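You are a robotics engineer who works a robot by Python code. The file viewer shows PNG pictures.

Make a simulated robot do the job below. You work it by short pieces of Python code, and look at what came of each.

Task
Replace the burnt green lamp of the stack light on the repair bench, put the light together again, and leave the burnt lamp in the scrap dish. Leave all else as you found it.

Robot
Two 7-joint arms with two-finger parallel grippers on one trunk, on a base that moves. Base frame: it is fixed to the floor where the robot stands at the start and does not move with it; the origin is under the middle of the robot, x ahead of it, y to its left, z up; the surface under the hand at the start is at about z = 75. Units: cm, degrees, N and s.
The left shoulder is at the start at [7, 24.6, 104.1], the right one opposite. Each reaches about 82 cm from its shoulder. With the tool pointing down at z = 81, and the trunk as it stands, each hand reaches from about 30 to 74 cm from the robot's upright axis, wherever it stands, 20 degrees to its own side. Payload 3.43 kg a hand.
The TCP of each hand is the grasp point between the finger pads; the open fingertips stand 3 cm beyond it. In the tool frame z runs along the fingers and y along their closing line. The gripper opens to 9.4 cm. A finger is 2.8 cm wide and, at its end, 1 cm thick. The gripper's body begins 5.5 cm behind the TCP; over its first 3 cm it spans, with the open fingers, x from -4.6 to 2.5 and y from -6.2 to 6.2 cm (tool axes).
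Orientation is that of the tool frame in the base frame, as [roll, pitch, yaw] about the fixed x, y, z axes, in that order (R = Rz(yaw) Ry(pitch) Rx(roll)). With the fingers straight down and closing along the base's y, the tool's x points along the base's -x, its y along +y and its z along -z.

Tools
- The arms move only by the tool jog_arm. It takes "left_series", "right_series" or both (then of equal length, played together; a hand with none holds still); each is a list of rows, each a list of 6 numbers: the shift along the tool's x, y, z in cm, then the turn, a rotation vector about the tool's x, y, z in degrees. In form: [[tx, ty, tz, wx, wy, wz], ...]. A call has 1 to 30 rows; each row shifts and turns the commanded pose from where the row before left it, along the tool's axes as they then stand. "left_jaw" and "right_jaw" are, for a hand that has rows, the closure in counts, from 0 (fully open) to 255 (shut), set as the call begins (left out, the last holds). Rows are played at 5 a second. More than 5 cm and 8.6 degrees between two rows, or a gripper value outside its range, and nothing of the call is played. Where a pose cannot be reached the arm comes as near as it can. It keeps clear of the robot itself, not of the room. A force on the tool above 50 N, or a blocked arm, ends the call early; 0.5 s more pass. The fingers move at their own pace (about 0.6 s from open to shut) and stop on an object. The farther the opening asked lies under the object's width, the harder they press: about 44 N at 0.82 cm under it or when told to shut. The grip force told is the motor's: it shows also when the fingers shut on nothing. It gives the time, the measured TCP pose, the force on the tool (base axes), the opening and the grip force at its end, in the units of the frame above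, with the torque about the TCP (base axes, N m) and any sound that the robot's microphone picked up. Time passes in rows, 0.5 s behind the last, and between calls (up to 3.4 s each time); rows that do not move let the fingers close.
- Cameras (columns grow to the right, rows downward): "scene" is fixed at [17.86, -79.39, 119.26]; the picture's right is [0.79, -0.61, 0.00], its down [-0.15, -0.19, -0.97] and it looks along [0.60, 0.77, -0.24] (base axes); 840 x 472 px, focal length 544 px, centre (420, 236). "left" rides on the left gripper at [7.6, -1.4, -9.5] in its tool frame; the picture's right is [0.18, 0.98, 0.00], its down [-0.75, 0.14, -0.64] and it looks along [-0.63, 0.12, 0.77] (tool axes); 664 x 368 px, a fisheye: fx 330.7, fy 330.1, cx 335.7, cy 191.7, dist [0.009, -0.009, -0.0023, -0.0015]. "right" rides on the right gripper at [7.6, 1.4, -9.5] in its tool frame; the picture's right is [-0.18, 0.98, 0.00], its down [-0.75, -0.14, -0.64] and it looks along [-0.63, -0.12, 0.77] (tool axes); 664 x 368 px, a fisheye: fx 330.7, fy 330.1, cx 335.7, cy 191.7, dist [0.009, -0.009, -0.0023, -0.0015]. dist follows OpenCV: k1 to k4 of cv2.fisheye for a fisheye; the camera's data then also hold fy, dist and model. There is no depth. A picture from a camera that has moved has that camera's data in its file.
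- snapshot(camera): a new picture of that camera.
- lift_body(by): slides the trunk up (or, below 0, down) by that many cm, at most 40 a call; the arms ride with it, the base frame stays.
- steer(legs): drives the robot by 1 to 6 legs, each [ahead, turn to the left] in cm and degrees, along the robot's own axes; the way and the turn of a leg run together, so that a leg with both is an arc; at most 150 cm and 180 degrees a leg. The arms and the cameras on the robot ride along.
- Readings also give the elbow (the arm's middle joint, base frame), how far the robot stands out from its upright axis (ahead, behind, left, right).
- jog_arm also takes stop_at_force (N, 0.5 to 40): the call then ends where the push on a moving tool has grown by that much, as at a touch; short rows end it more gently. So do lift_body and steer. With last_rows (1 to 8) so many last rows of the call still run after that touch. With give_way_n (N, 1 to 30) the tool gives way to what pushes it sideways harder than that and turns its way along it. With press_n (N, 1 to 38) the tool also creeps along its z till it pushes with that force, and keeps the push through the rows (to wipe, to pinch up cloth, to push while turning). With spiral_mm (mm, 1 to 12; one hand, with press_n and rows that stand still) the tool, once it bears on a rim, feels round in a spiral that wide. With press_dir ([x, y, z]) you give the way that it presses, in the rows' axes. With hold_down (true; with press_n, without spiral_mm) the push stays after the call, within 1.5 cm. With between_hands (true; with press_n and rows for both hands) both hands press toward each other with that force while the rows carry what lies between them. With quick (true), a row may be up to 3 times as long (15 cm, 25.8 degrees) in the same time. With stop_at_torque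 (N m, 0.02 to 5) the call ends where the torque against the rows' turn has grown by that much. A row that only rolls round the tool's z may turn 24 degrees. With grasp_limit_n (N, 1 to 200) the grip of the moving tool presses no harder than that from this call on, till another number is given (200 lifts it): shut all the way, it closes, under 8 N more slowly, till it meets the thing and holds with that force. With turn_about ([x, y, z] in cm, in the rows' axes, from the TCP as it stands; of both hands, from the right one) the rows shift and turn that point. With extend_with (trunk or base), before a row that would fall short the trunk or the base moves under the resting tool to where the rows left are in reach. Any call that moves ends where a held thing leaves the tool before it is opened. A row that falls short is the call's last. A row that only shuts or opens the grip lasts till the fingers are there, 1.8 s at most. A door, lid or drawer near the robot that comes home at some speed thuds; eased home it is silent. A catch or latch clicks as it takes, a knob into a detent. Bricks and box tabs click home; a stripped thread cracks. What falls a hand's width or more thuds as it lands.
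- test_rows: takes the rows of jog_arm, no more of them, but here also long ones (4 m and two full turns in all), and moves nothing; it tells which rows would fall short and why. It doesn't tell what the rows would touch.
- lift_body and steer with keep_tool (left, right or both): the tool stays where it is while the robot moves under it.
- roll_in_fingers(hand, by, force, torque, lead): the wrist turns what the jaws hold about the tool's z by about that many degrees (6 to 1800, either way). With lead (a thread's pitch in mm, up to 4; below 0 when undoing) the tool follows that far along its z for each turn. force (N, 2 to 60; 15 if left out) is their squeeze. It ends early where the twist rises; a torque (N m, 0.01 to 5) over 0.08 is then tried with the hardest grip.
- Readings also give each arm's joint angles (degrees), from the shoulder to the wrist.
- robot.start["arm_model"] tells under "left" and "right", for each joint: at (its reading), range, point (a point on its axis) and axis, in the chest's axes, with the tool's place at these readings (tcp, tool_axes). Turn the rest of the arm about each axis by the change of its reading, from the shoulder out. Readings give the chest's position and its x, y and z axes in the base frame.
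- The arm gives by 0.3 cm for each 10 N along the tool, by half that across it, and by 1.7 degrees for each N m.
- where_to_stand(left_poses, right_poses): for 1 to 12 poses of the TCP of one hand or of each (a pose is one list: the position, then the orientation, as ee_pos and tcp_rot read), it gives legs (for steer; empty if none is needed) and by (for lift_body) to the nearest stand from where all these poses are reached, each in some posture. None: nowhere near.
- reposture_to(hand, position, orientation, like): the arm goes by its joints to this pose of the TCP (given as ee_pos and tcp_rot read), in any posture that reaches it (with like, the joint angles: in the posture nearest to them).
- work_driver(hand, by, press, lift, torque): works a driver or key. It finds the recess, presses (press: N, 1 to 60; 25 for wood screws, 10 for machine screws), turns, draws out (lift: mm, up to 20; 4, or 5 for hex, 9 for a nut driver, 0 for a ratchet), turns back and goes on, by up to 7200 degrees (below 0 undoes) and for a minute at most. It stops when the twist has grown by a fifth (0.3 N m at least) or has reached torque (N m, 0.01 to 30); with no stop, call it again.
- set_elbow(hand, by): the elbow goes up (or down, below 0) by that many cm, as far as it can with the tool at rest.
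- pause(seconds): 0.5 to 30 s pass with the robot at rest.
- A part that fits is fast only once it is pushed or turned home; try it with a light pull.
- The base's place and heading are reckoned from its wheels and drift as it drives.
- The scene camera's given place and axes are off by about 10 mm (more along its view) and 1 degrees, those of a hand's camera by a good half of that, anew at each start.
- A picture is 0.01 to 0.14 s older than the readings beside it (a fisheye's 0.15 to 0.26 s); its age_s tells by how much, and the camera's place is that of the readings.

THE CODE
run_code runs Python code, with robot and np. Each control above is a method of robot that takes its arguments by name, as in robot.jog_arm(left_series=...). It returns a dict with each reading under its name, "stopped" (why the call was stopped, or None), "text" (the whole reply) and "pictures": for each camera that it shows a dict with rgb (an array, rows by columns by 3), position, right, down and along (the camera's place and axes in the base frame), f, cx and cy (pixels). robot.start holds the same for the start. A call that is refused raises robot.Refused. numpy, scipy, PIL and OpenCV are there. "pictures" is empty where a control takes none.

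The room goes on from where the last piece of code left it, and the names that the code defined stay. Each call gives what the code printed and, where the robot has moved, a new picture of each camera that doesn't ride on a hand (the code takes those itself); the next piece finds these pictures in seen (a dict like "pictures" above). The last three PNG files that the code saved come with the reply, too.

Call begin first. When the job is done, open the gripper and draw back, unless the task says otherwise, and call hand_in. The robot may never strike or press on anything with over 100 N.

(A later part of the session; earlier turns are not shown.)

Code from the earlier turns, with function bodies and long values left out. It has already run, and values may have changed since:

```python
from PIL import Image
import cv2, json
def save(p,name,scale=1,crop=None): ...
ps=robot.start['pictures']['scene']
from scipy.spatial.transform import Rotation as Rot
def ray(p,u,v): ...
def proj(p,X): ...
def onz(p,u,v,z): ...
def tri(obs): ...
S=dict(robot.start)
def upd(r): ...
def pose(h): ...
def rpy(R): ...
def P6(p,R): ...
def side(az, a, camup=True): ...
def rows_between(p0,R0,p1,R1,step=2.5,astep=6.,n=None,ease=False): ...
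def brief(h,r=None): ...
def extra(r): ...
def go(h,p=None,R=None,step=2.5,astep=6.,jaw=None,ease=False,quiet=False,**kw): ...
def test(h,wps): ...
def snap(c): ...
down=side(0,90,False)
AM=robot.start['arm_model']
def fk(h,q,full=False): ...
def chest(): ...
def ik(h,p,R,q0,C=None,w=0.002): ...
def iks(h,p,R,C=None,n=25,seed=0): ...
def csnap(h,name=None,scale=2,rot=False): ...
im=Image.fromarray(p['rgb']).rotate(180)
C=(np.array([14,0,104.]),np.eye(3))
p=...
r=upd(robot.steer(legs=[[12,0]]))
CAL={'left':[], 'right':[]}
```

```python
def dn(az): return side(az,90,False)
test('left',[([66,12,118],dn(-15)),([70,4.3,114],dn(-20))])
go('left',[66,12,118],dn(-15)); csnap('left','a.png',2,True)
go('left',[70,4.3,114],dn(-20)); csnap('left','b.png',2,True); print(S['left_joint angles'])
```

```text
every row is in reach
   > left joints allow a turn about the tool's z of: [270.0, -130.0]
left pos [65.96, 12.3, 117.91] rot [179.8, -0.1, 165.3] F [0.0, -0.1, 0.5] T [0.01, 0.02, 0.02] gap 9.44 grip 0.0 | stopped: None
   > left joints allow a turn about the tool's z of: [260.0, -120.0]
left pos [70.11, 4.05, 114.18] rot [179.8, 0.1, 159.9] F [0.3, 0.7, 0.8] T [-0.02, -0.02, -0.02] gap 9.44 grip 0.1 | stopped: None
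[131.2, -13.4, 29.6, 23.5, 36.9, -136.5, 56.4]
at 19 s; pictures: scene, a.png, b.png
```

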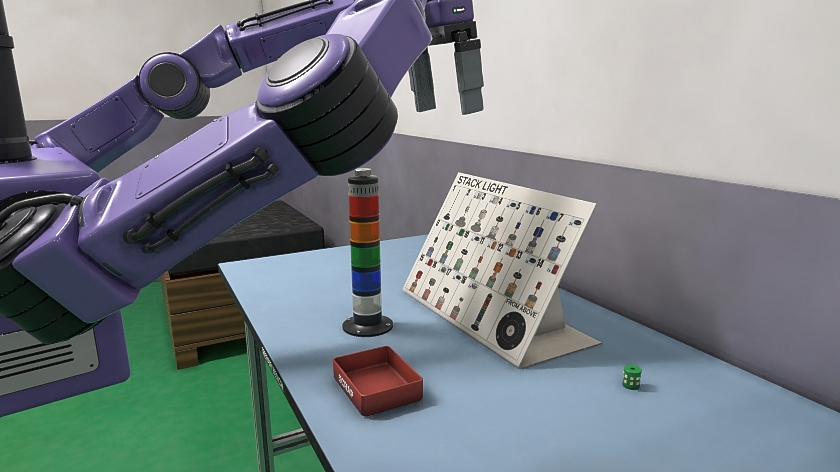

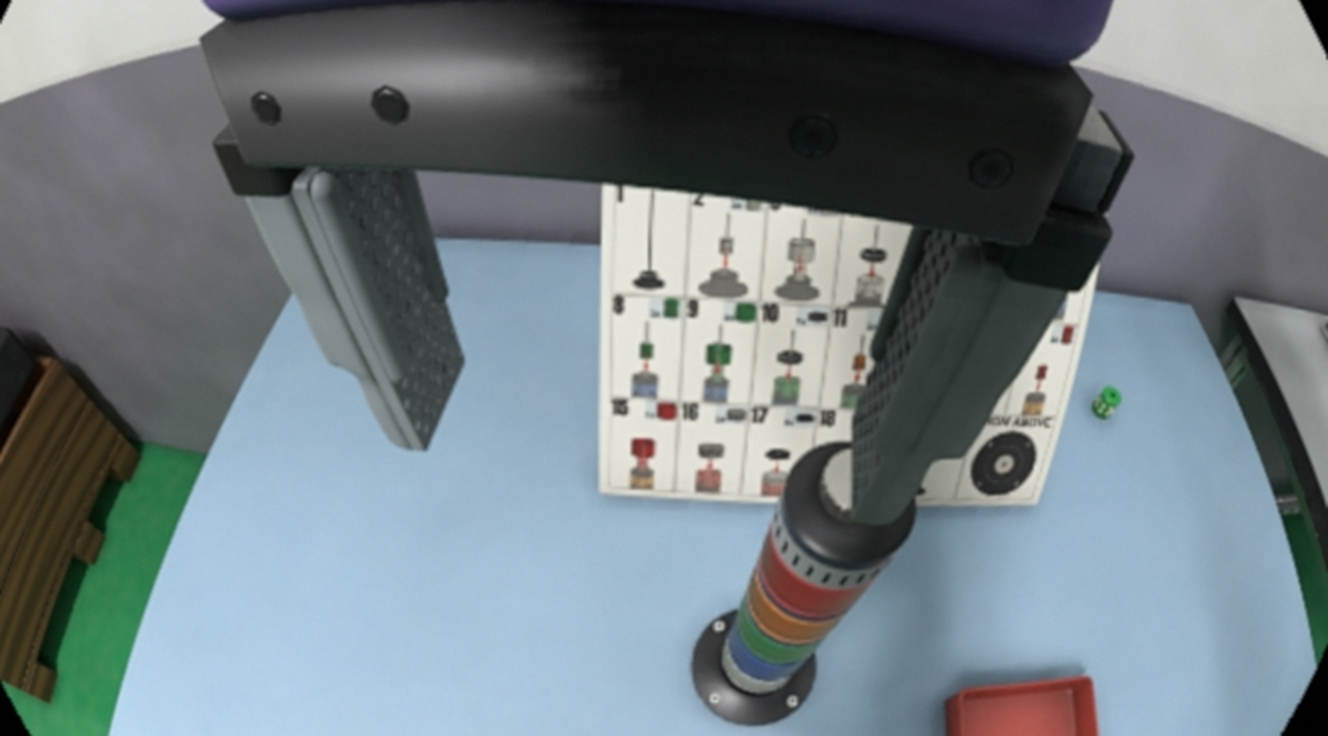

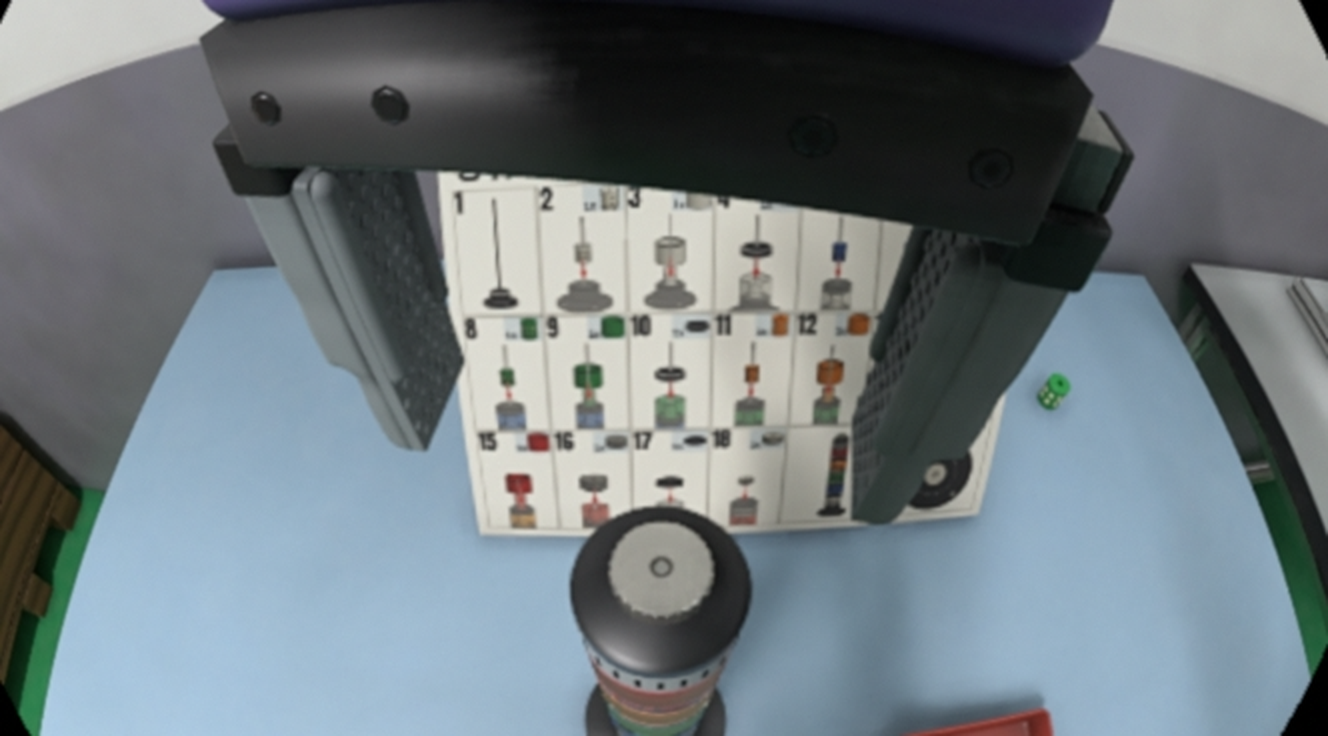

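```python
CMD={'left':(np.array([70,4.2,114.1]),dn(-20)),'right':pose('right')}
LOG=[]
def mv(h,p=None,R=None,step=2.5,astep=6.,jaw=None,ease=False,quiet=False,hold=0,**kw):
    p0,R0=CMD[h]
    p=p0 if p is None else np.array(p,float); R=R0 if R is None else R
    rows=rows_between(p0,R0,p,R,step,astep,ease=ease)+[[0.]*6]*hold
    bad=False
    for i in range(0,len(rows),30):
        a={h+'_series':rows[i:i+30]}
        if jaw is not None: a[h+'_jaw']=int(jaw)
        r=upd(robot.jog_arm(**a,**kw))
        bad=bool(r['stopped']) or 'out of reach' in r['text']
        if bad or 'sound' in r['text'] or 'heard' in r['text']: extra(r)
        if bad: break
    CMD[h]=pose(h) if bad else (p,R)
    pm,Rm=pose(h); e=(pm-CMD[h][0]).round(2); er=np.degrees(Rot.from_matrix(Rm@CMD[h][1].T).as_rotvec()).round(2)
    LOG.append((h,e,er))
    if not quiet: print(h,'pos',S[h+'_ee_pos'],'err',e,er,'F',S[h+'_contact_force'],'T',S[h+'_torque'],'gap',S[h+'_finger_gap'],'grip',S[h+'_grip_force'],'q',np.round(S[h+'_joint angles']).astype(int).tolist())
    r['bad']=bad
    return r
r=upd(robot.lift_body(by=6)); brief('left'); brief('right')
for h in CMD: CMD[h]=(CMD[h][0]+[0,0,6],CMD[h][1])
for pos,az in [([70,4.2,115],-70),([70,4.2,112],-110),([72,4.2,112],-45),([70,4.2,112],20),([70,4.2,115],60),([70,4.2,111],-20)]:
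    r=mv('left',pos,dn(az))
    if r['bad']: break
    csnap('left')
def sheet(ps_,name,rot=False,cols=2):
    ims=[np.rot90(p['rgb'],2) if rot else p['rgb'] for p in ps_]
    while len(ims)%cols: ims.append(np.zeros_like(ims[0]))
    Image.fromarray(np.vstack([np.hstack(ims[i:i+cols]) for i in range(0,len(ims),cols)])).save(name)
sheet(CAL['left'][3:],'a.png',True)
```

```text
left pos [70.03, 3.97, 120.23] rot [179.8, 0.1, 159.9] F [-0.3, 0.6, -0.7] T [-0.01, 0.04, -0.02] gap 9.44 grip 0.1 | stopped: None
right pos [64.06, -25.26, 126.0] rot [180.0, 9.8, 175.1] F [0.3, 0.1, -0.1] T [-0.03, 0.01, 0.0] gap 9.4 grip 0.0 | stopped: None
left pos [70.16, 4.03, 114.96] err [ 0.16 -0.17 -0.04] [ 0.  -0.  -0.2] F [-0.3, -0.2, -0.5] T [0.03, -0.02, -0.02] gap 9.44 grip 0.1 q [135, -6, 38, 44, 16, -116, -1]
left pos [70.2, 4.08, 112.06] err [ 0.2  -0.12  0.06] [-0.13 -0.06 -0.2 ] F [-0.7, 0.5, 0.1] T [0.0, 0.02, -0.05] gap 9.44 grip 0.1 q [132, -2, 45, 51, 5, -111, -40]
left pos [72.17, 3.94, 112.02] err [ 0.17 -0.26  0.02] [-0.14  0.14 -0.1 ] F [-0.5, 0.0, -0.2] T [0.03, 0.0, 0.01] gap 9.44 grip 0.1 q [131, -10, 30, 39, 21, -113, 19]
left pos [70.17, 4.06, 112.01] err [ 0.17 -0.14  0.01] [ 0.16 -0.15 -0.1 ] F [-0.4, 0.5, -0.2] T [0.01, 0.02, 0.0] gap 9.44 grip 0.1 q [140, -12, 21, 51, 29, -105, 77]
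left pos [70.23, 4.02, 115.09] err [ 0.23 -0.18  0.09] [ 0.07 -0.27 -0.1 ] F [0.1, -0.4, -0.1] T [0.04, 0.04, 0.02] gap 9.44 grip 0.0 q [140, -16, 14, 44, 39, -113, 118]
left pos [70.07, 3.97, 111.12] err [ 0.07 -0.23  0.12] [-0.13 -0.06 -0.  ] F [-0.5, -0.5, 0.0] T [0.01, -0.01, -0.01] gap 9.44 grip 0.0 q [137, -7, 31, 53, 16, -104, 42]
at 39 s; pictures: scene, a.png
```

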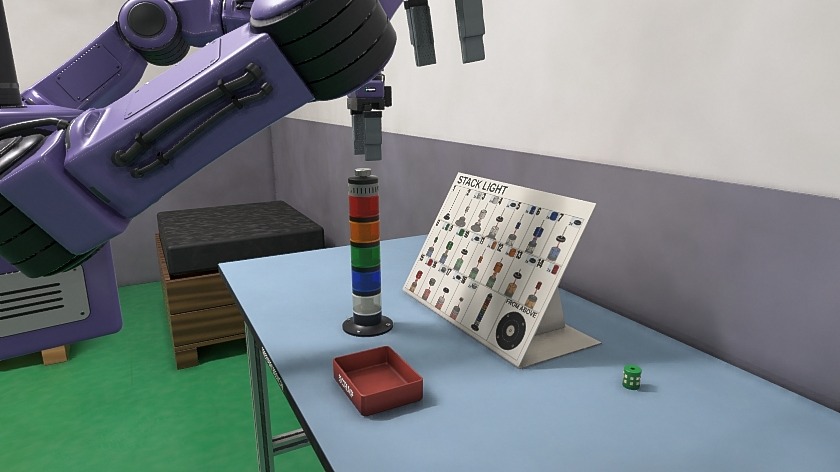

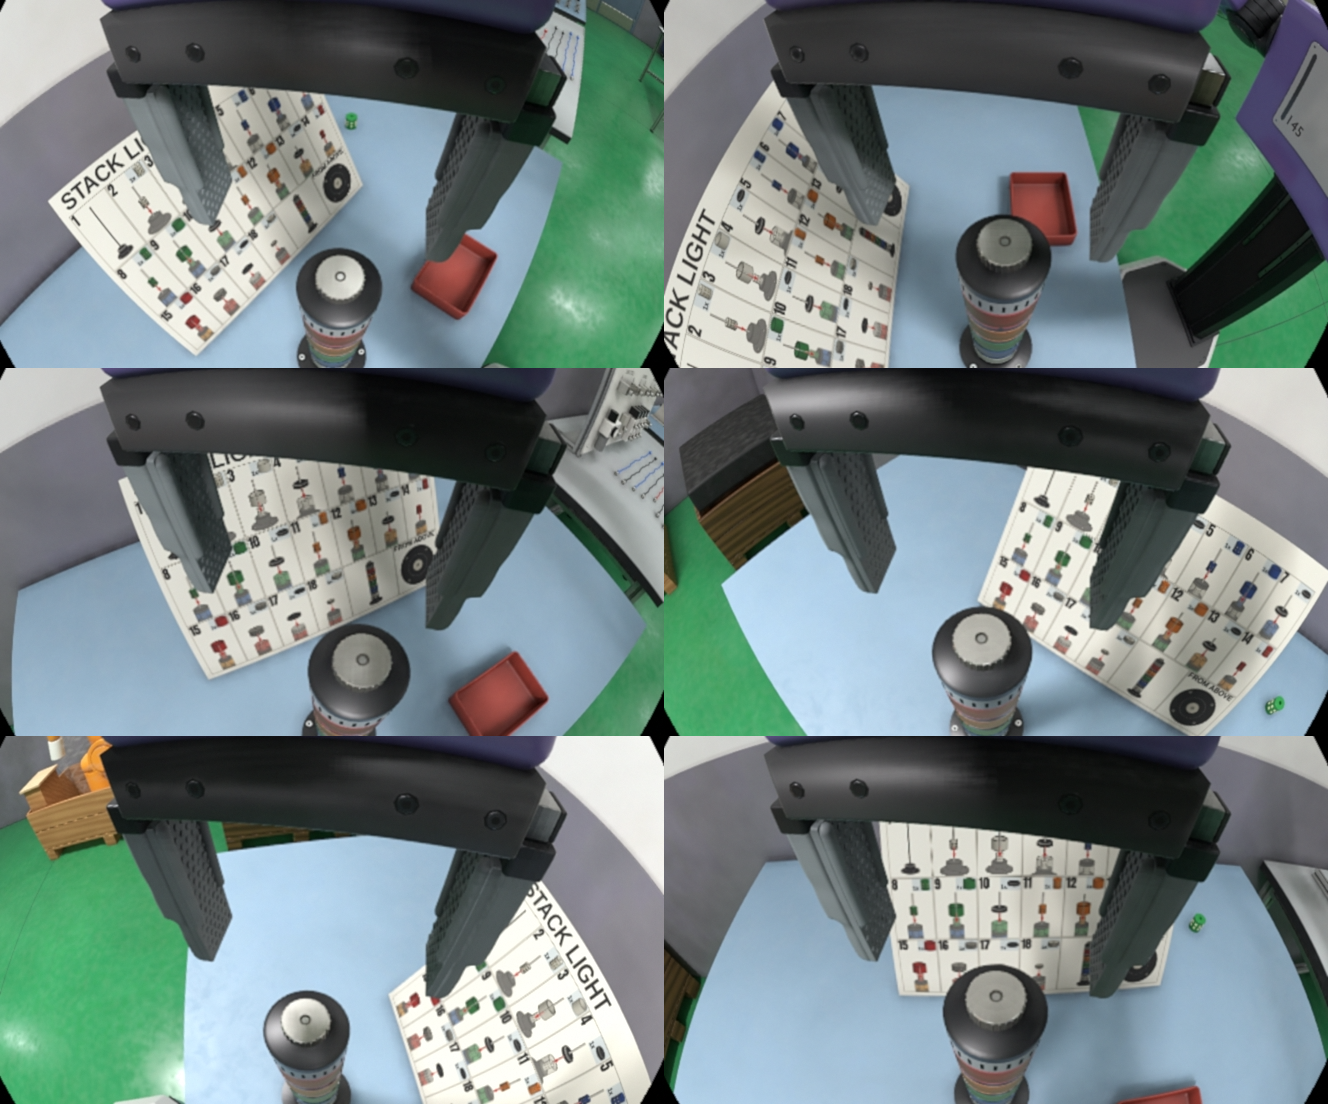

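```python
CMD['left']=(CMD['left'][0]+[0.17,-0.19,0.04],CMD['left'][1])
def margin(h,q):
    rg=np.array(AM[h]['range']); return np.min(np.minimum(q-rg[:,0],rg[:,1]-q))
def chain(h,q,wps,C=None,n=4):
    c,Rc=C if C is not None else chest()
    p0,R0=fk(h,q); p0=Rc@p0+c; R0=Rc@R0
    for p,R in wps:
        p=np.array(p,float); rv=Rot.from_matrix(R0.T@R).as_rotvec(); mx=0
        for s in np.linspace(0,1,n+1)[1:]:
            q,e=ik(h,p0+(p-p0)*s,R0@Rot.from_rotvec(rv*s).as_matrix(),q,(c,Rc)); mx=max(mx,e)
        p0,R0=p,R
        pts=fk(h,q,True)[2]@Rc.T+c
        print(p,'err %.2f'%mx,q.round().astype(int),'mg %d'%margin(h,q),'elbow',pts[3].round(),'wrist',pts[5].round())
    return q
for cz in (104,110):
  C=(np.array([12,0,cz]),np.eye(3))
  chain('right',np.array([100,46,80,90,7,30,72.]),[([64,-32,118],side(10,30,True)),([69.7,4.3,110],side(40,25,True)),([69.7,4.3,90],side(40,25,True)),([69.7,4.3,110],side(40,25,True)),([59,-16,79],side(30,35,True)),([90,-40,78],side(-5,25,True))],C)
```

```text
[ 64. -32. 118.] err 0.00 [138  79  81 115  63  79   9] mg 28 elbow [ 25. -52. 110.] wrist [ 48. -35. 128.]
[ 69.7   4.3 110. ] err 0.00 [115  32  85 102  56  48  38] mg 41 elbow [ 43. -37. 115.] wrist [ 57.  -7. 118.]
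[69.7  4.3 90. ] err 0.00 [ 90  33  80 107  16  42  60] mg 36 elbow [ 45. -38. 104.] wrist [57. -7. 98.]
[ 69.7   4.3 110. ] err 0.00 [112  32  88 102  54  50  36] mg 41 elbow [ 43. -37. 114.] wrist [ 57.  -7. 118.]
[ 59. -16.  79.] err 0.00 [ 82  72  70 134   2  42  60] mg 9 elbow [ 30. -51. 101.] wrist [ 46. -24.  90.]
[ 90. -40.  78.] err 0.00 [77 42 79 53 15 18 76] mg 51 elbow [ 42. -42.  98.] wrist [ 73. -39.  86.]
[ 64. -32. 118.] err 0.00 [132  85  79 123  59  73  14] mg 21 elbow [ 24. -53. 113.] wrist [ 48. -35. 128.]
[ 69.7   4.3 110. ] err 0.00 [109  33  82 106  44  45  46] mg 37 elbow [ 44. -38. 118.] wrist [ 57.  -7. 118.]
[69.7  4.3 90. ] err 0.00 [ 81  32  80 104   6  40  64] mg 40 elbow [ 45. -37. 106.] wrist [57. -7. 98.]
[ 69.7   4.3 110. ] err 0.00 [107  33  85 106  43  47  44] mg 37 elbow [ 44. -38. 117.] wrist [ 57.  -7. 118.]
[ 59. -16.  79.] err 0.00 [ 70  68  71 127 -12  39  70] mg 16 elbow [ 31. -50. 105.] wrist [ 46. -24.  90.]
[ 90. -40.  78.] err 0.00 [68 35 85 41  0 12 91] mg 38 elbow [ 42. -39. 100.] wrist [ 73. -39.  86.]
at 39 s; pictures: none, as the robot has not moved
```

```python
def repo(h,p,R,like):
    r=upd(robot.reposture_to(hand=h,position=[float(x) for x in p],orientation=[float(x) for x in rpy(R)],like=[float(x) for x in like]))
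    CMD[h]=(np.array(p,float),R); extra(r); brief(h); print(S[h+'_joint angles'],S[h+'_elbow']); return r
q,e=ik('right',[68,-34,120],side(10,30,True),np.array([120,70,80,110,50,60,20.])); print(q.round(),e)
repo('right',[68,-34,120],side(10,30,True),q)
csnap('right','a.png')
```

```text
[126.  79.  84. 112.  62.  71.   8.] 0.00045359506250264276
right pos [68.1, -33.88, 119.88] rot [179.7, -59.8, 10.1] F [-0.5, -1.0, -0.3] T [-0.01, -0.06, 0.0] gap 9.4 grip 0.1 | stopped: None
[155.0, 76.4, 51.9, 111.9, 68.7, 63.5, 11.7] [24.28, -52.02, 117.68]
at 42 s; pictures: scene, a.png
```

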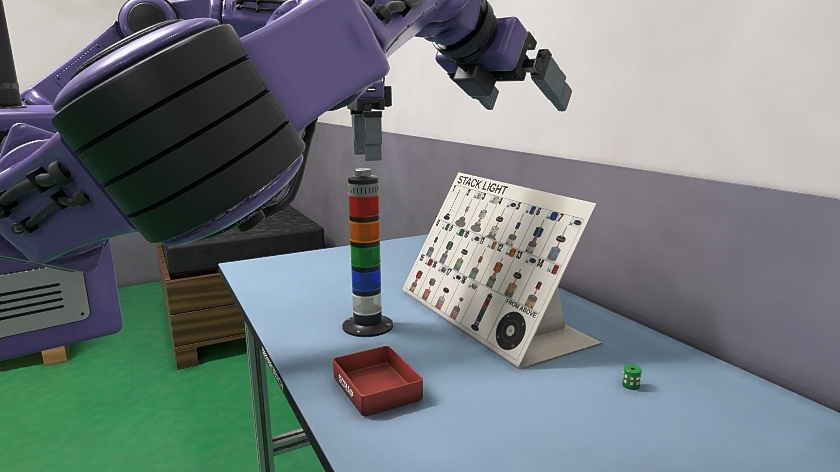

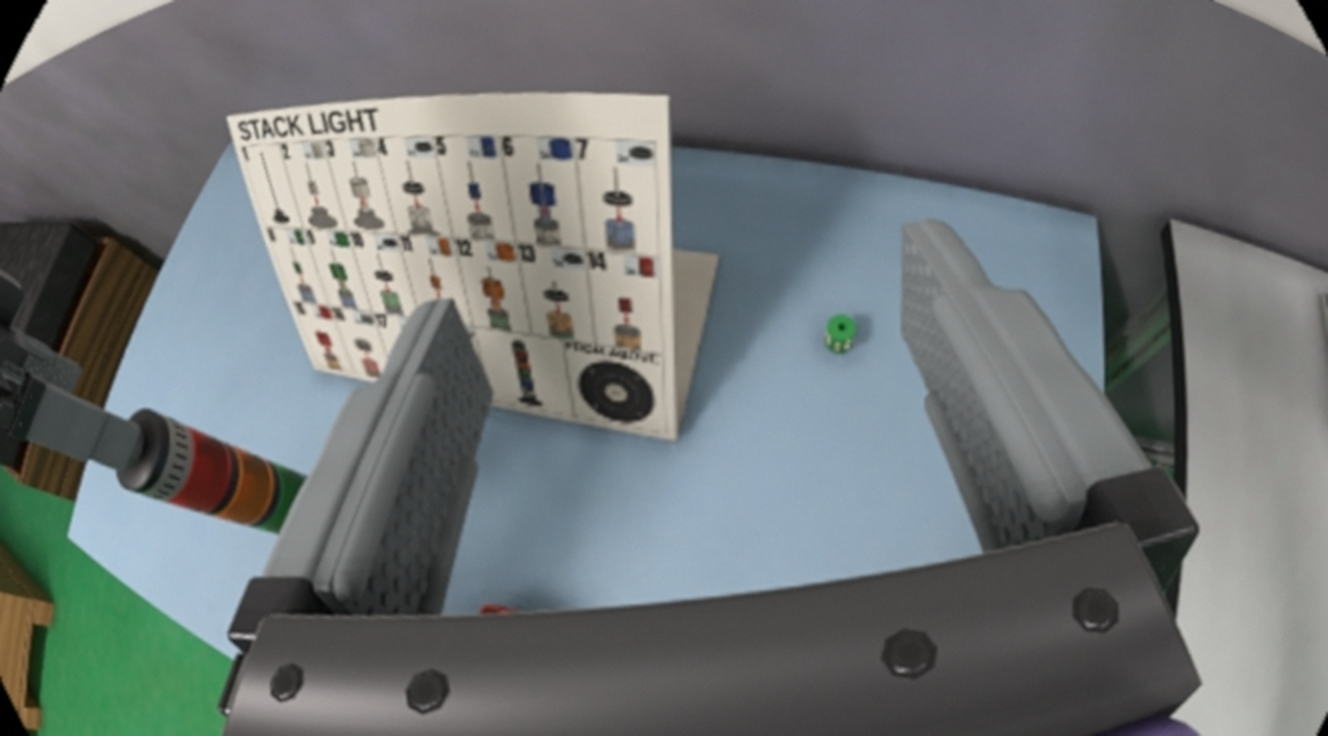

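```python
mv('left',[70,4,116]); mv('left',[66,20,120],dn(-20))
mv('right',[66,-18,108],side(30,20,True)); csnap('right')
mv('right',[63.5,-2,104],side(45,10,True)); csnap('right')
mv('right',[64.5,-1,96],side(45,0,True)); csnap('right','a.png')
mv('right',[64.5,-1,88],side(45,0,True)); csnap('right','b.png')
sheet(CAL['right'][-4:-2],'c.png')
```

```text
left pos [69.9, 3.96, 115.89] err [-0.1  -0.04 -0.11] [-0.07 -0.19 -0.  ] F [0.1, 1.2, 0.3] T [0.0, -0.01, -0.04] gap 9.44 grip 0.2 q [137, -8, 32, 43, 22, -116, 47]
left pos [65.87, 19.95, 120.06] err [-0.13 -0.05  0.06] [-0.1  -0.28 -0.1 ] F [-1.1, -0.1, 0.2] T [0.02, 0.01, 0.01] gap 9.44 grip 0.1 q [153, 13, 27, 67, 15, -114, 36]
right pos [66.0, -18.0, 107.94] err [ 0.    0.   -0.06] [ 0.08 -0.07  0.19] F [0.7, 0.9, -0.2] T [-0.01, -0.05, 0.0] gap 9.4 grip 0.0 q [132, 74, 54, 130, 41, 32, 48]
right pos [63.54, -2.14, 103.94] err [ 0.04 -0.14 -0.06] [-0.05 -0.19 -0.08] F [-0.5, 0.0, 0.4] T [0.01, -0.02, -0.02] gap 9.4 grip 0.1 q [101, 53, 73, 128, -6, 33, 84]
right pos [64.46, -0.99, 95.95] err [-0.04  0.01 -0.05] [-0.08  0.06 -0.  ] F [-0.6, -0.8, -0.8] T [-0.01, 0.03, 0.0] gap 9.4 grip 0.0 q [70, 50, 86, 120, -48, 34, 102]
right pos [64.5, -1.18, 88.26] err [ 0.   -0.18  0.26] [-0.02  0.1   0.2 ] F [0.9, -0.1, 0.3] T [0.01, 0.0, -0.02] gap 9.4 grip 0.1 q [57, 46, 88, 111, -69, 33, 114]
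at 55 s; pictures: scene, a.png, b.png, c.png
```

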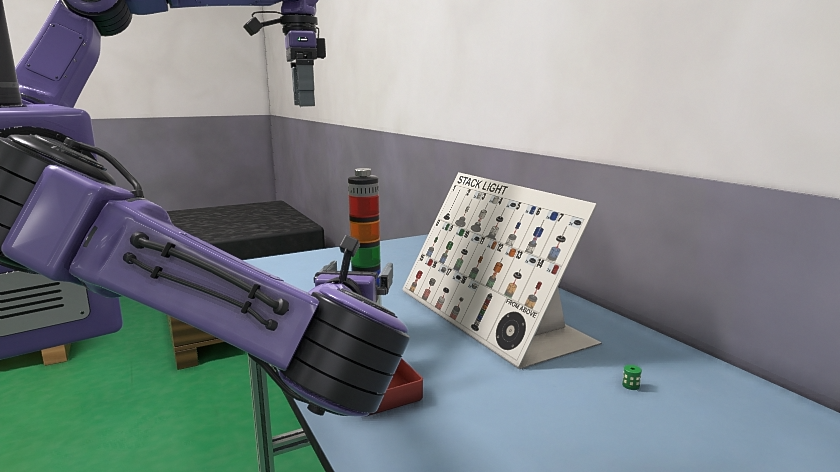

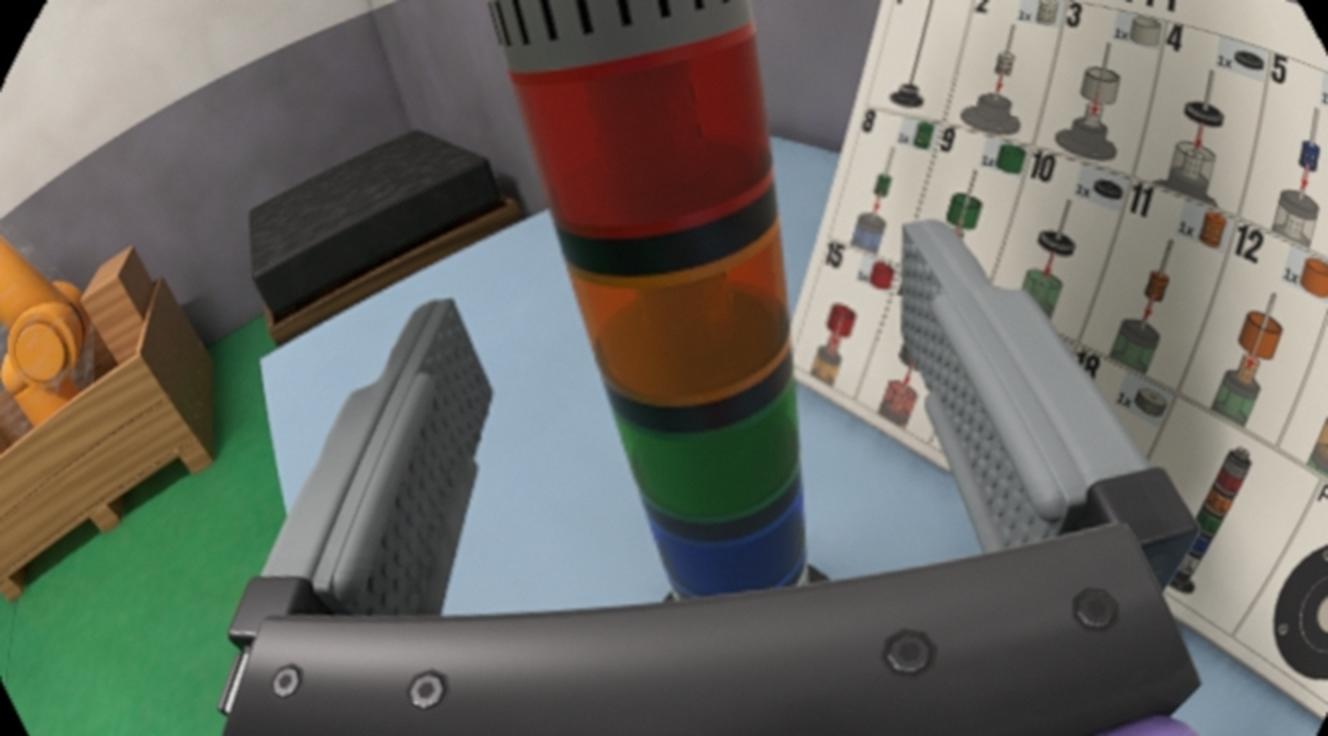

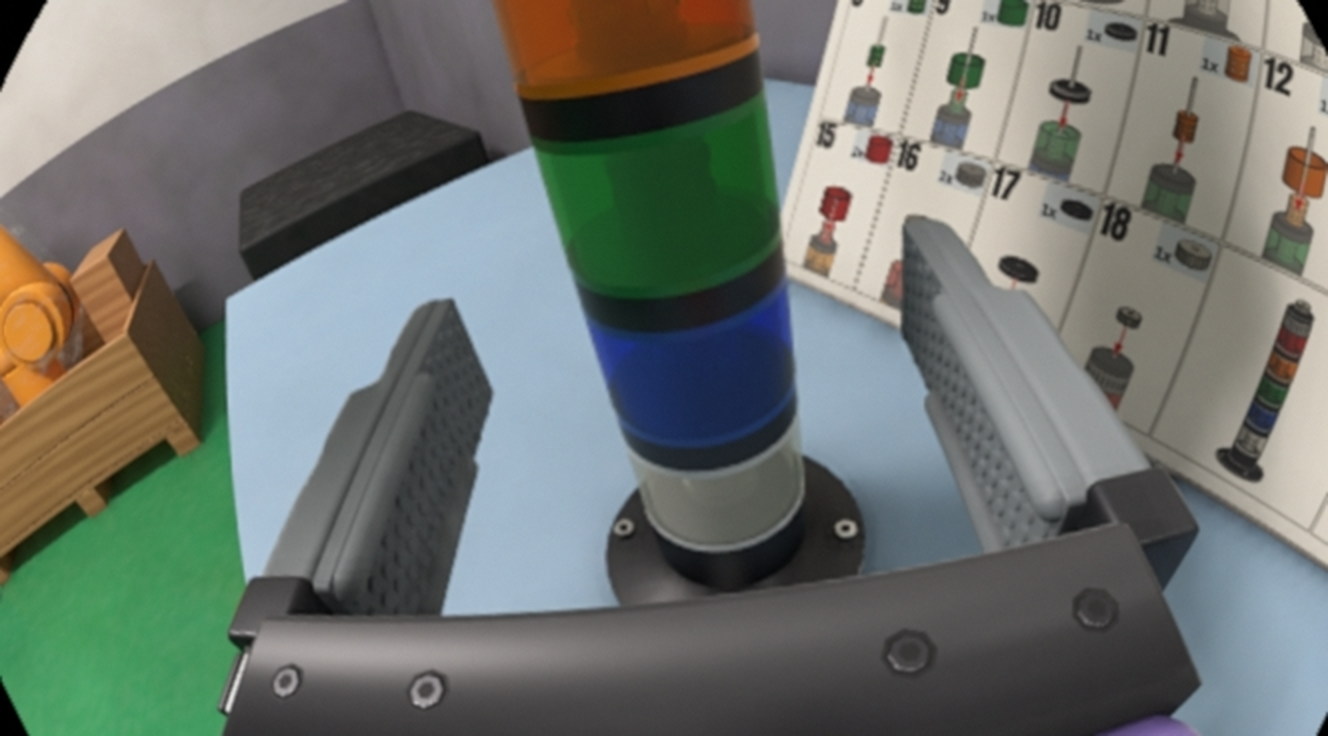

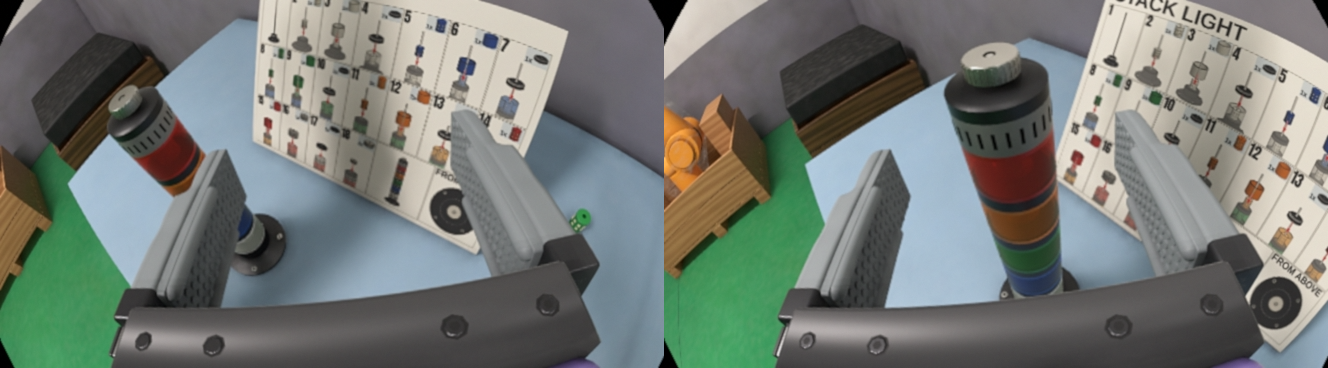

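```python
mv('right',[64.5,-1,100],side(45,10,True),quiet=True)
mv('right',[65,0,111],side(45,25,True),quiet=True)
mv('right',[69,3,112],side(65,30,True)); csnap('right')
mv('right',[67,3,111.5],side(30,25,True)); csnap('right')
mv('right',[68,-6,112],side(40,30,True),quiet=True)
mv('right',[76,-22,104],side(10,20,True)); csnap('right')
mv('right',[78,-36,92],side(20,15,True)); csnap('right')
mv('right',[85,-40,86],side(-5,28,True)); csnap('right','b.png')
sheet(CAL['right'][-5:-1],'a.png')
```

```text
right pos [68.89, 3.03, 112.06] err [-0.11  0.03  0.06] [ 0.05 -0.13  0.03] F [-0.5, 0.5, 0.9] T [0.0, 0.0, -0.02] gap 9.4 grip 0.1 q [152, 8, 27, 96, 64, -34, 96]
right pos [67.02, 3.0, 111.6] err [0.02 0.   0.1 ] [ 0.09 -0.07  0.09] F [0.0, 0.6, 0.0] T [0.02, -0.04, -0.02] gap 9.4 grip 0.2 q [142, 23, 55, 114, 43, 38, 84]
right pos [76.03, -22.01, 104.14] err [ 0.03 -0.01  0.14] [0.2  0.03 0.16] F [-0.1, -0.1, 0.7] T [-0.02, 0.0, 0.0] gap 9.4 grip 0.1 q [129, 54, 46, 113, 15, 41, 83]
right pos [78.08, -35.95, 92.08] err [0.08 0.05 0.08] [ 0.01  0.21 -0.31] F [0.1, 0.8, -0.3] T [0.02, 0.02, 0.0] gap 9.4 grip 0.0 q [72, 72, 91, 93, -33, 2, 116]
right pos [85.22, -40.05, 86.01] err [ 0.22 -0.05  0.01] [ 0.08 -0.11 -0.22] F [0.2, 0.0, 0.6] T [-0.02, 0.0, 0.0] gap 9.4 grip 0.0 q [103, 46, 41, 74, 5, 22, 108]
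at 71 s; pictures: scene, b.png, a.png
```

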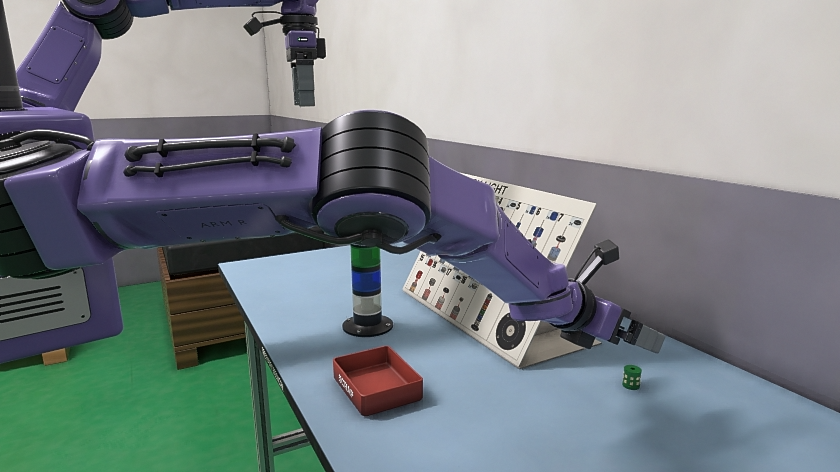

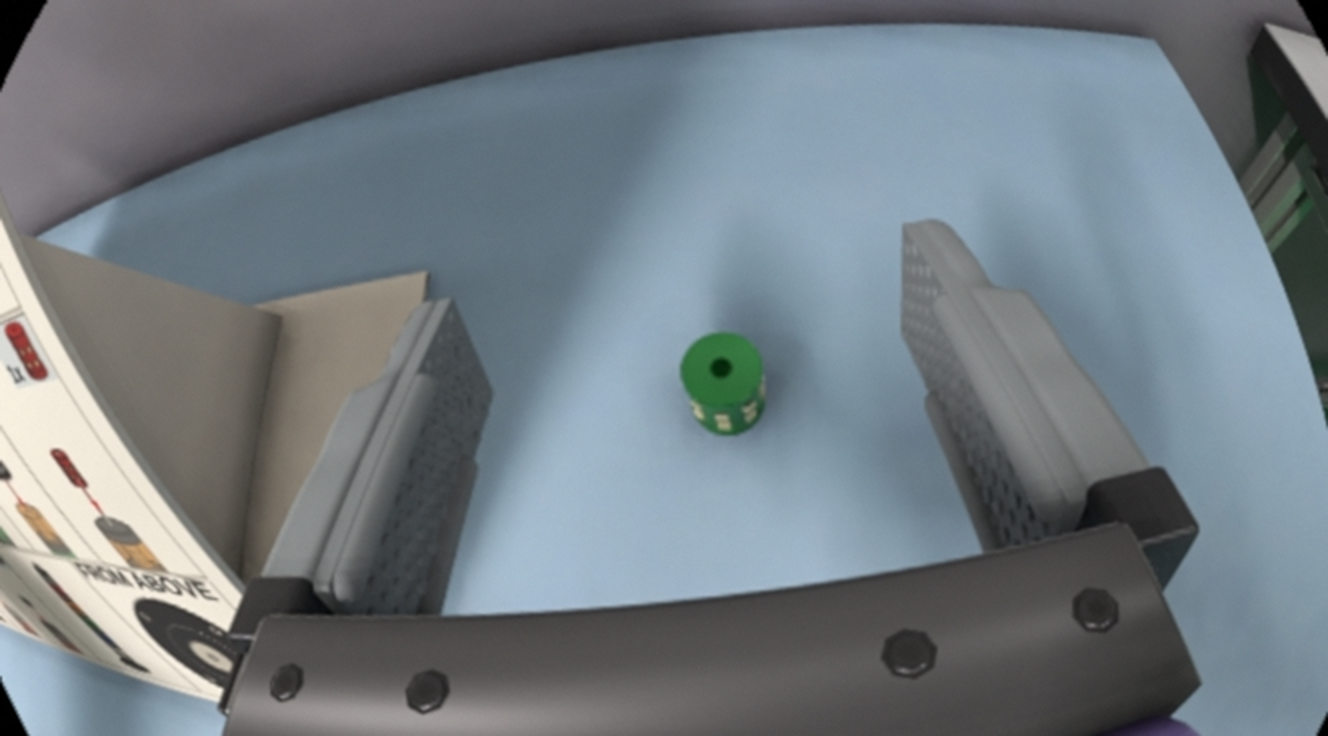

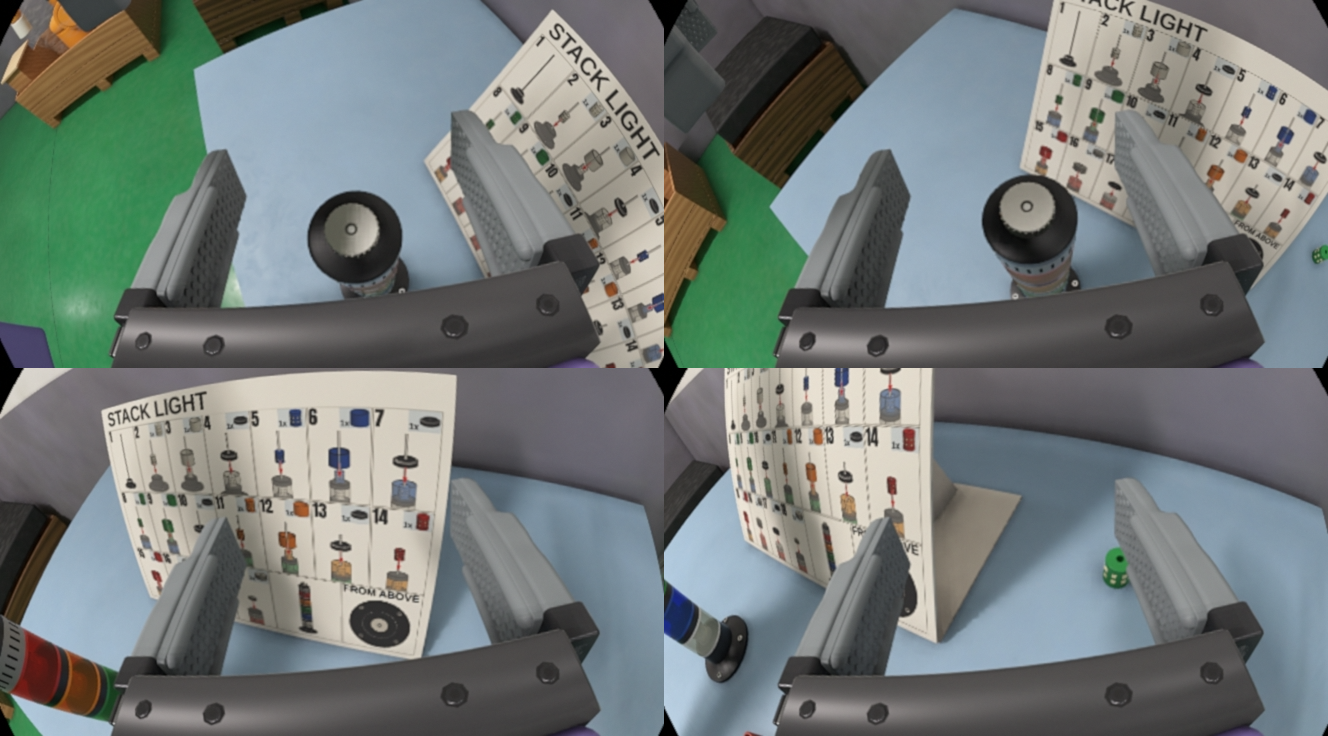

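```python
views=[('left',p) for p in CAL['left']]+[('right',p) for p in CAL['right']]+[('scene',ps)]
print(len(CAL['left']),len(CAL['right']))
def camR(p): return np.stack([p['right'],p['down'],p['along']],1)
NOM={}
for h in ('left','right'):
    ts=[p['tcp'][1].T@(p['position']-p['tcp'][0]) for p in CAL[h]]
    Rs=Rot.from_matrix([p['tcp'][1].T@camR(p) for p in CAL[h]])
    NOM[h]=(np.mean(ts,0),Rs.mean().as_matrix()); print(h,np.mean(ts,0),np.std(ts,0),np.degrees((Rs*Rs.mean().inv()).magnitude()).round(2))
HE={'left':np.zeros(6),'right':np.zeros(6),'scene':np.zeros(6)}
def fix(h,p,he=None,d=None,tcp=None):
    he=HE[h] if he is None else he
    q=dict(p)
    if h=='scene':
        pos=np.array(ps['position'])+he[:3]; R=camR(ps)@Rot.from_rotvec(np.radians(he[3:])).as_matrix()
    else:
        t,Rt=p['tcp'] if tcp is None else tcp
        if d is not None: t=t+d[:3]; Rt=Rot.from_rotvec(np.radians(d[3:])).as_matrix()@Rt
        pos=t+Rt@(NOM[h][0]+he[:3]); R=Rt@NOM[h][1]@Rot.from_rotvec(np.radians(he[3:])).as_matrix()
    q['position']=pos;q['right']=R[:,0];q['down']=R[:,1];q['along']=R[:,2]
    return q
BR=np.array([80.4,-25.7,76.3]);TRc=np.array([94.9,-28,102.2]);BL=np.array([86.3,15.5,76.3])
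ex=(BR-BL)/np.linalg.norm(BR-BL); ey=BR-TRc; ey-=ex*(ey@ex); ey/=np.linalg.norm(ey)
B0=(BL-ey*29.7,np.stack([ex,ey,np.cross(ex,ey)],1))
BP=np.zeros(3)
def board(bp):
    R=B0[1]@Rot.from_rotvec(np.radians([bp[0],bp[1],0])).as_matrix(); return B0[0]+B0[1][:,2]*bp[2],R
PX=10;MG=4
def rect(q,bp):
    o,R=board(bp); s,t=np.meshgrid(np.arange(int((42+2*MG)*PX))/PX-MG,np.arange(int((30+2*MG)*PX))/PX-MG)
    uv=proj(q,o+s.reshape(-1,1)*R[:,0]+t.reshape(-1,1)*R[:,1]).astype(np.float32)
    return cv2.remap(q['rgb'],uv[:,0].reshape(s.shape),uv[:,1].reshape(s.shape),cv2.INTER_CUBIC)
rs=[{'rgb':rect(fix(h,p),BP)} for h,p in views]
sheet(rs,'a.png',cols=5); Image.open('a.png').resize((1750,int(266*np.ceil(len(rs)/5)))).save('a.png')
```

```text
9 11
left [ 7.52564081 -1.47992206 -9.4190288 ] [0.09803312 0.09754868 0.07354715] [0.12 0.14 0.24 0.12 0.02 0.05 0.14 0.13 0.15]
right [ 7.62306092  1.44115417 -9.54639551] [0.10156314 0.08759746 0.08043833] [0.14 0.07 0.12 0.12 0.1  0.08 0.11 0.15 0.13 0.12 0.08]
at 71 s; pictures: a.png
```

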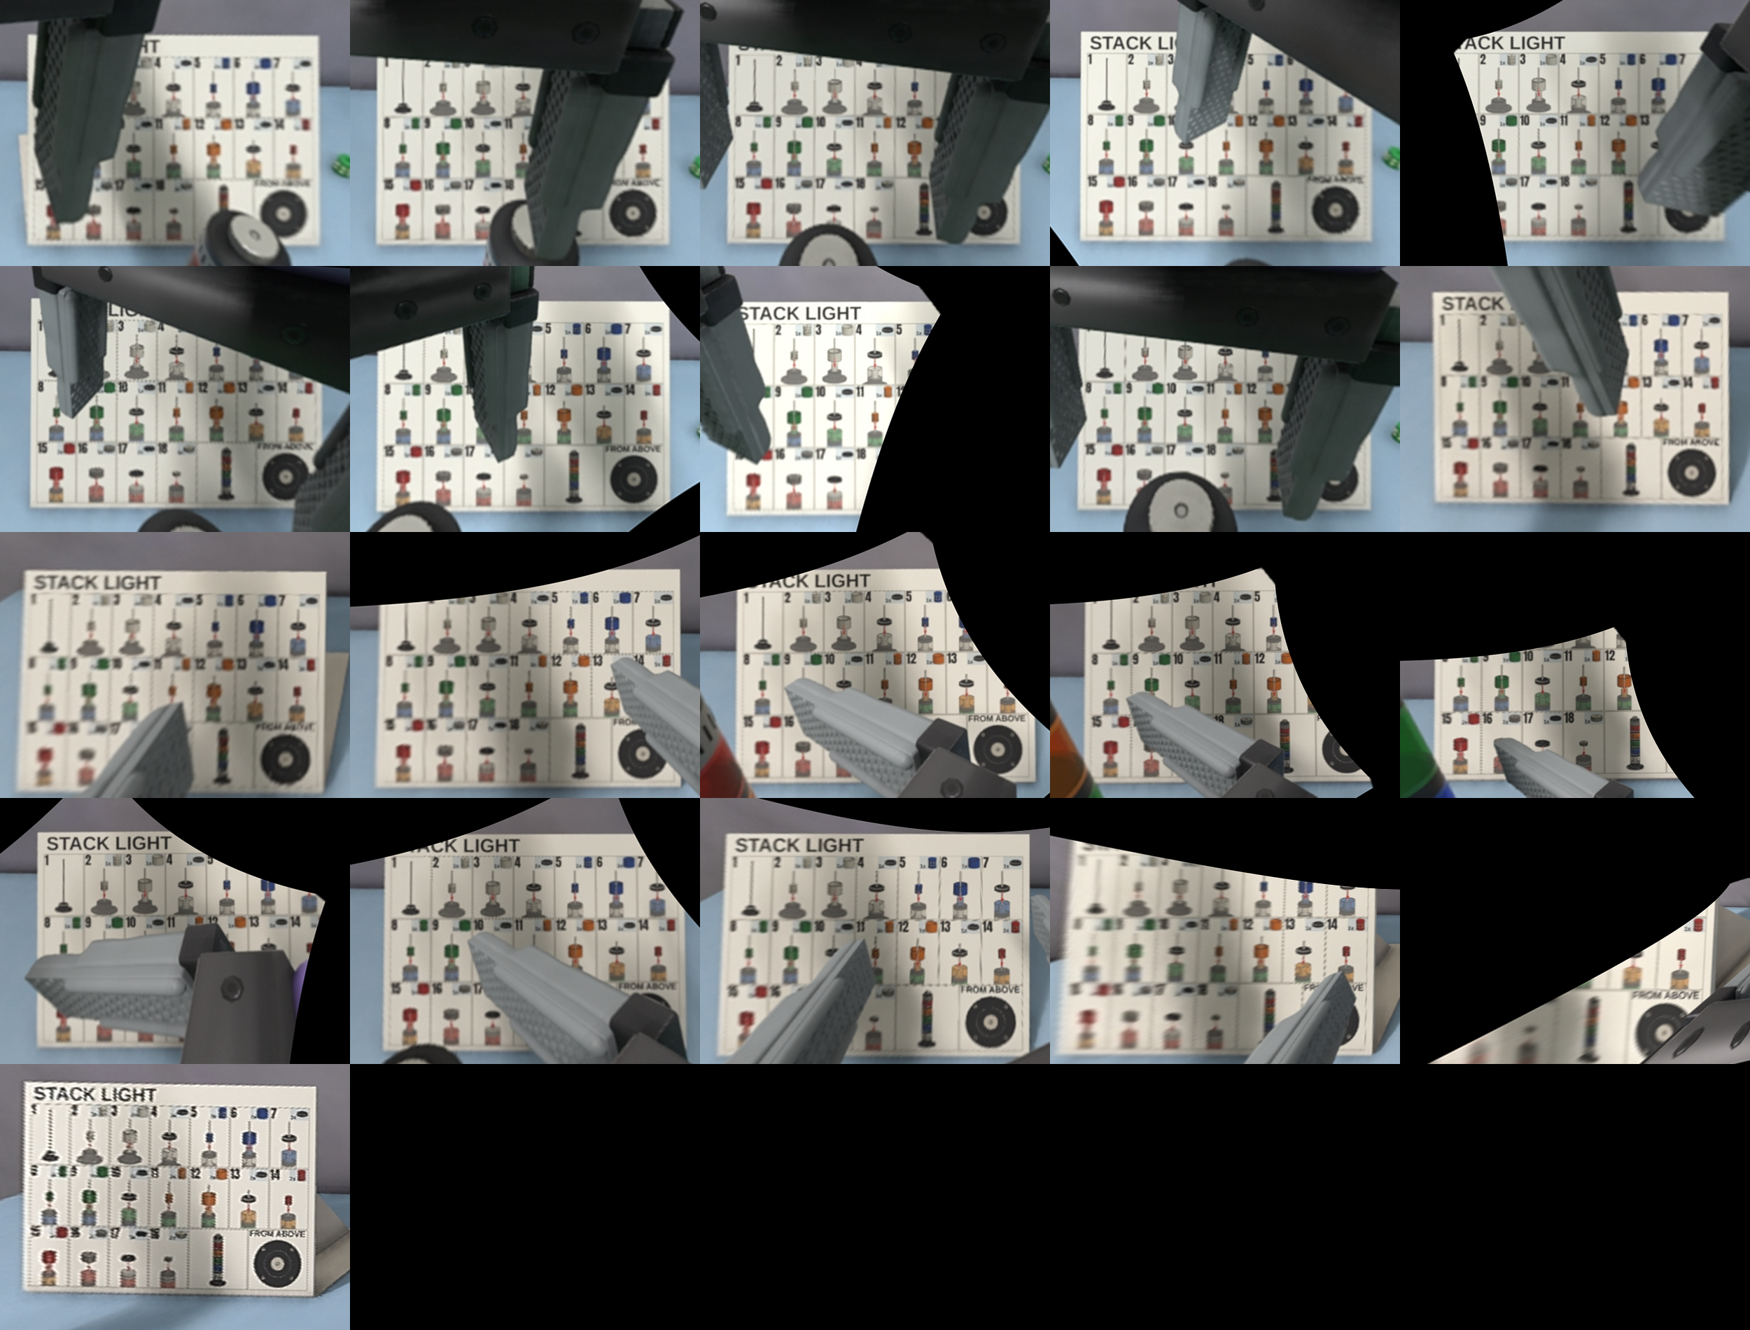

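```python
def prep(im):
    g=cv2.GaussianBlur(im.astype(np.float32),(0,0),1.2); return g-cv2.GaussianBlur(g,(0,0),10)
def subpix(m):
    _,mx,_,(x,y)=cv2.minMaxLoc(m)
    if not(0<x<m.shape[1]-1 and 0<y<m.shape[0]-1): return None
    dx=0.5*(m[y,x-1]-m[y,x+1])/(m[y,x-1]-2*m[y,x]+m[y,x+1]); dy=0.5*(m[y-1,x]-m[y+1,x])/(m[y-1,x]-2*m[y,x]+m[y+1,x])
    return x+dx,y+dy,mx
def match(q,ref,pts,bp,W=16,SR=20,thr=0.85):
    im=prep(rect(q,bp)); o,R=board(bp); out=[]
    for k,(x,y) in enumerate(pts):
        if x-W-SR<0 or y-W-SR<0: continue
        T=ref[y-W:y+W+1,x-W:x+W+1]; I=im[y-W-SR:y+W+SR+1,x-W-SR:x+W+SR+1]
        r=subpix(cv2.matchTemplate(I,T,cv2.TM_CCOEFF_NORMED))
        if r and r[2]>thr:
            s=(x+r[0]-SR)/PX-MG;t=(y+r[1]-SR)/PX-MG
            uv=proj(q,o+s*R[:,0]+t*R[:,1])[0]
            if 8<uv[0]<q['rgb'].shape[1]-8 and 8<uv[1]<q['rgb'].shape[0]-8: out.append((k,uv[0],uv[1]))
    return np.array(out).reshape(-1,3)
ref=prep(rs[-1]['rgb'])
g=cv2.cvtColor(rs[-1]['rgb'],cv2.COLOR_RGB2GRAY); m=np.zeros_like(g); m[42:315,52:435]=255
pts=cv2.goodFeaturesToTrack(g,70,0.02,28,mask=m,blockSize=9).reshape(-1,2).astype(int)
obs=[match(fix(h,p),ref,pts,BP,SR=24,thr=0.8) for h,p in views]
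print([len(o) for o in obs])
# nut centre, rough pixels (left: read off the turned pictures)
nutpx={0:(663-1089/2,367-587/2),2:(663-660/2,367-567/2),3:(663-340,367-276),4:(663-(1004-664),367-241),5:(663-362,367-(659-368)),6:(663-(981-664),367-(638-368)),7:(663-305,367-(1020-736)),8:(663-(995-664),367-(996-736)),
       9:(663-46/2,367-624/2),11:(124,97),12:(990-664,54),15:(351,229),16:(1026-664,206)}
def symc(im,u,v,r=9):
    g=cv2.cvtColor(im,cv2.COLOR_RGB2GRAY).astype(np.float32); g=cv2.GaussianBlur(g,(0,0),0.7); best=None
    for du in np.arange(-2,2.01,.2):
        for dv in np.arange(-2,2.01,.2):
            a=cv2.getRectSubPix(g,(2*r+1,2*r+1),(u+du,v+dv)); a=a-cv2.GaussianBlur(a,(0,0),3); e=-(a*a[::-1,::-1]).sum()/(a*a).sum()
            if best is None or e<best[0]: best=(e,u+du,v+dv)
    return best
tiles=[]
for i,(u,v) in list(nutpx.items()):
    e,u2,v2=symc(views[i][1]['rgb'],u,v,7); nutpx[i]=(u2,v2); print(i,round(e,2),round(u2-u,1),round(v2-v,1))
    t=cv2.resize(cv2.getRectSubPix(views[i][1]['rgb'],(41,41),(u2,v2)),(205,205),interpolation=cv2.INTER_CUBIC); cv2.circle(t,(102,102),2,(255,0,0),-1); tiles.append({'rgb':t})
sheet(tiles,'a.png',cols=7)
```

```text
[45, 28, 44, 53, 43, 48, 37, 5, 31, 55, 1, 5, 3, 2, 11, 14, 6, 9, 9, 0, 70]
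0 -0.82 0.4 0.6
2 -0.96 -0.4 0.4
3 -0.94 0.2 -0.2
4 -0.93 -0.4 0.0
5 -0.94 -0.4 -0.4
6 -0.9 0.0 0.0
7 -0.71 0.2 0.6
8 -0.89 -0.6 0.2
9 -0.65 1.0 0.8
11 -0.6 -1.8 0.2
12 -0.57 -1.4 -1.2
15 -0.83 -0.4 -0.2
16 -0.97 0.4 0.0
at 71 s; pictures: a.png
```

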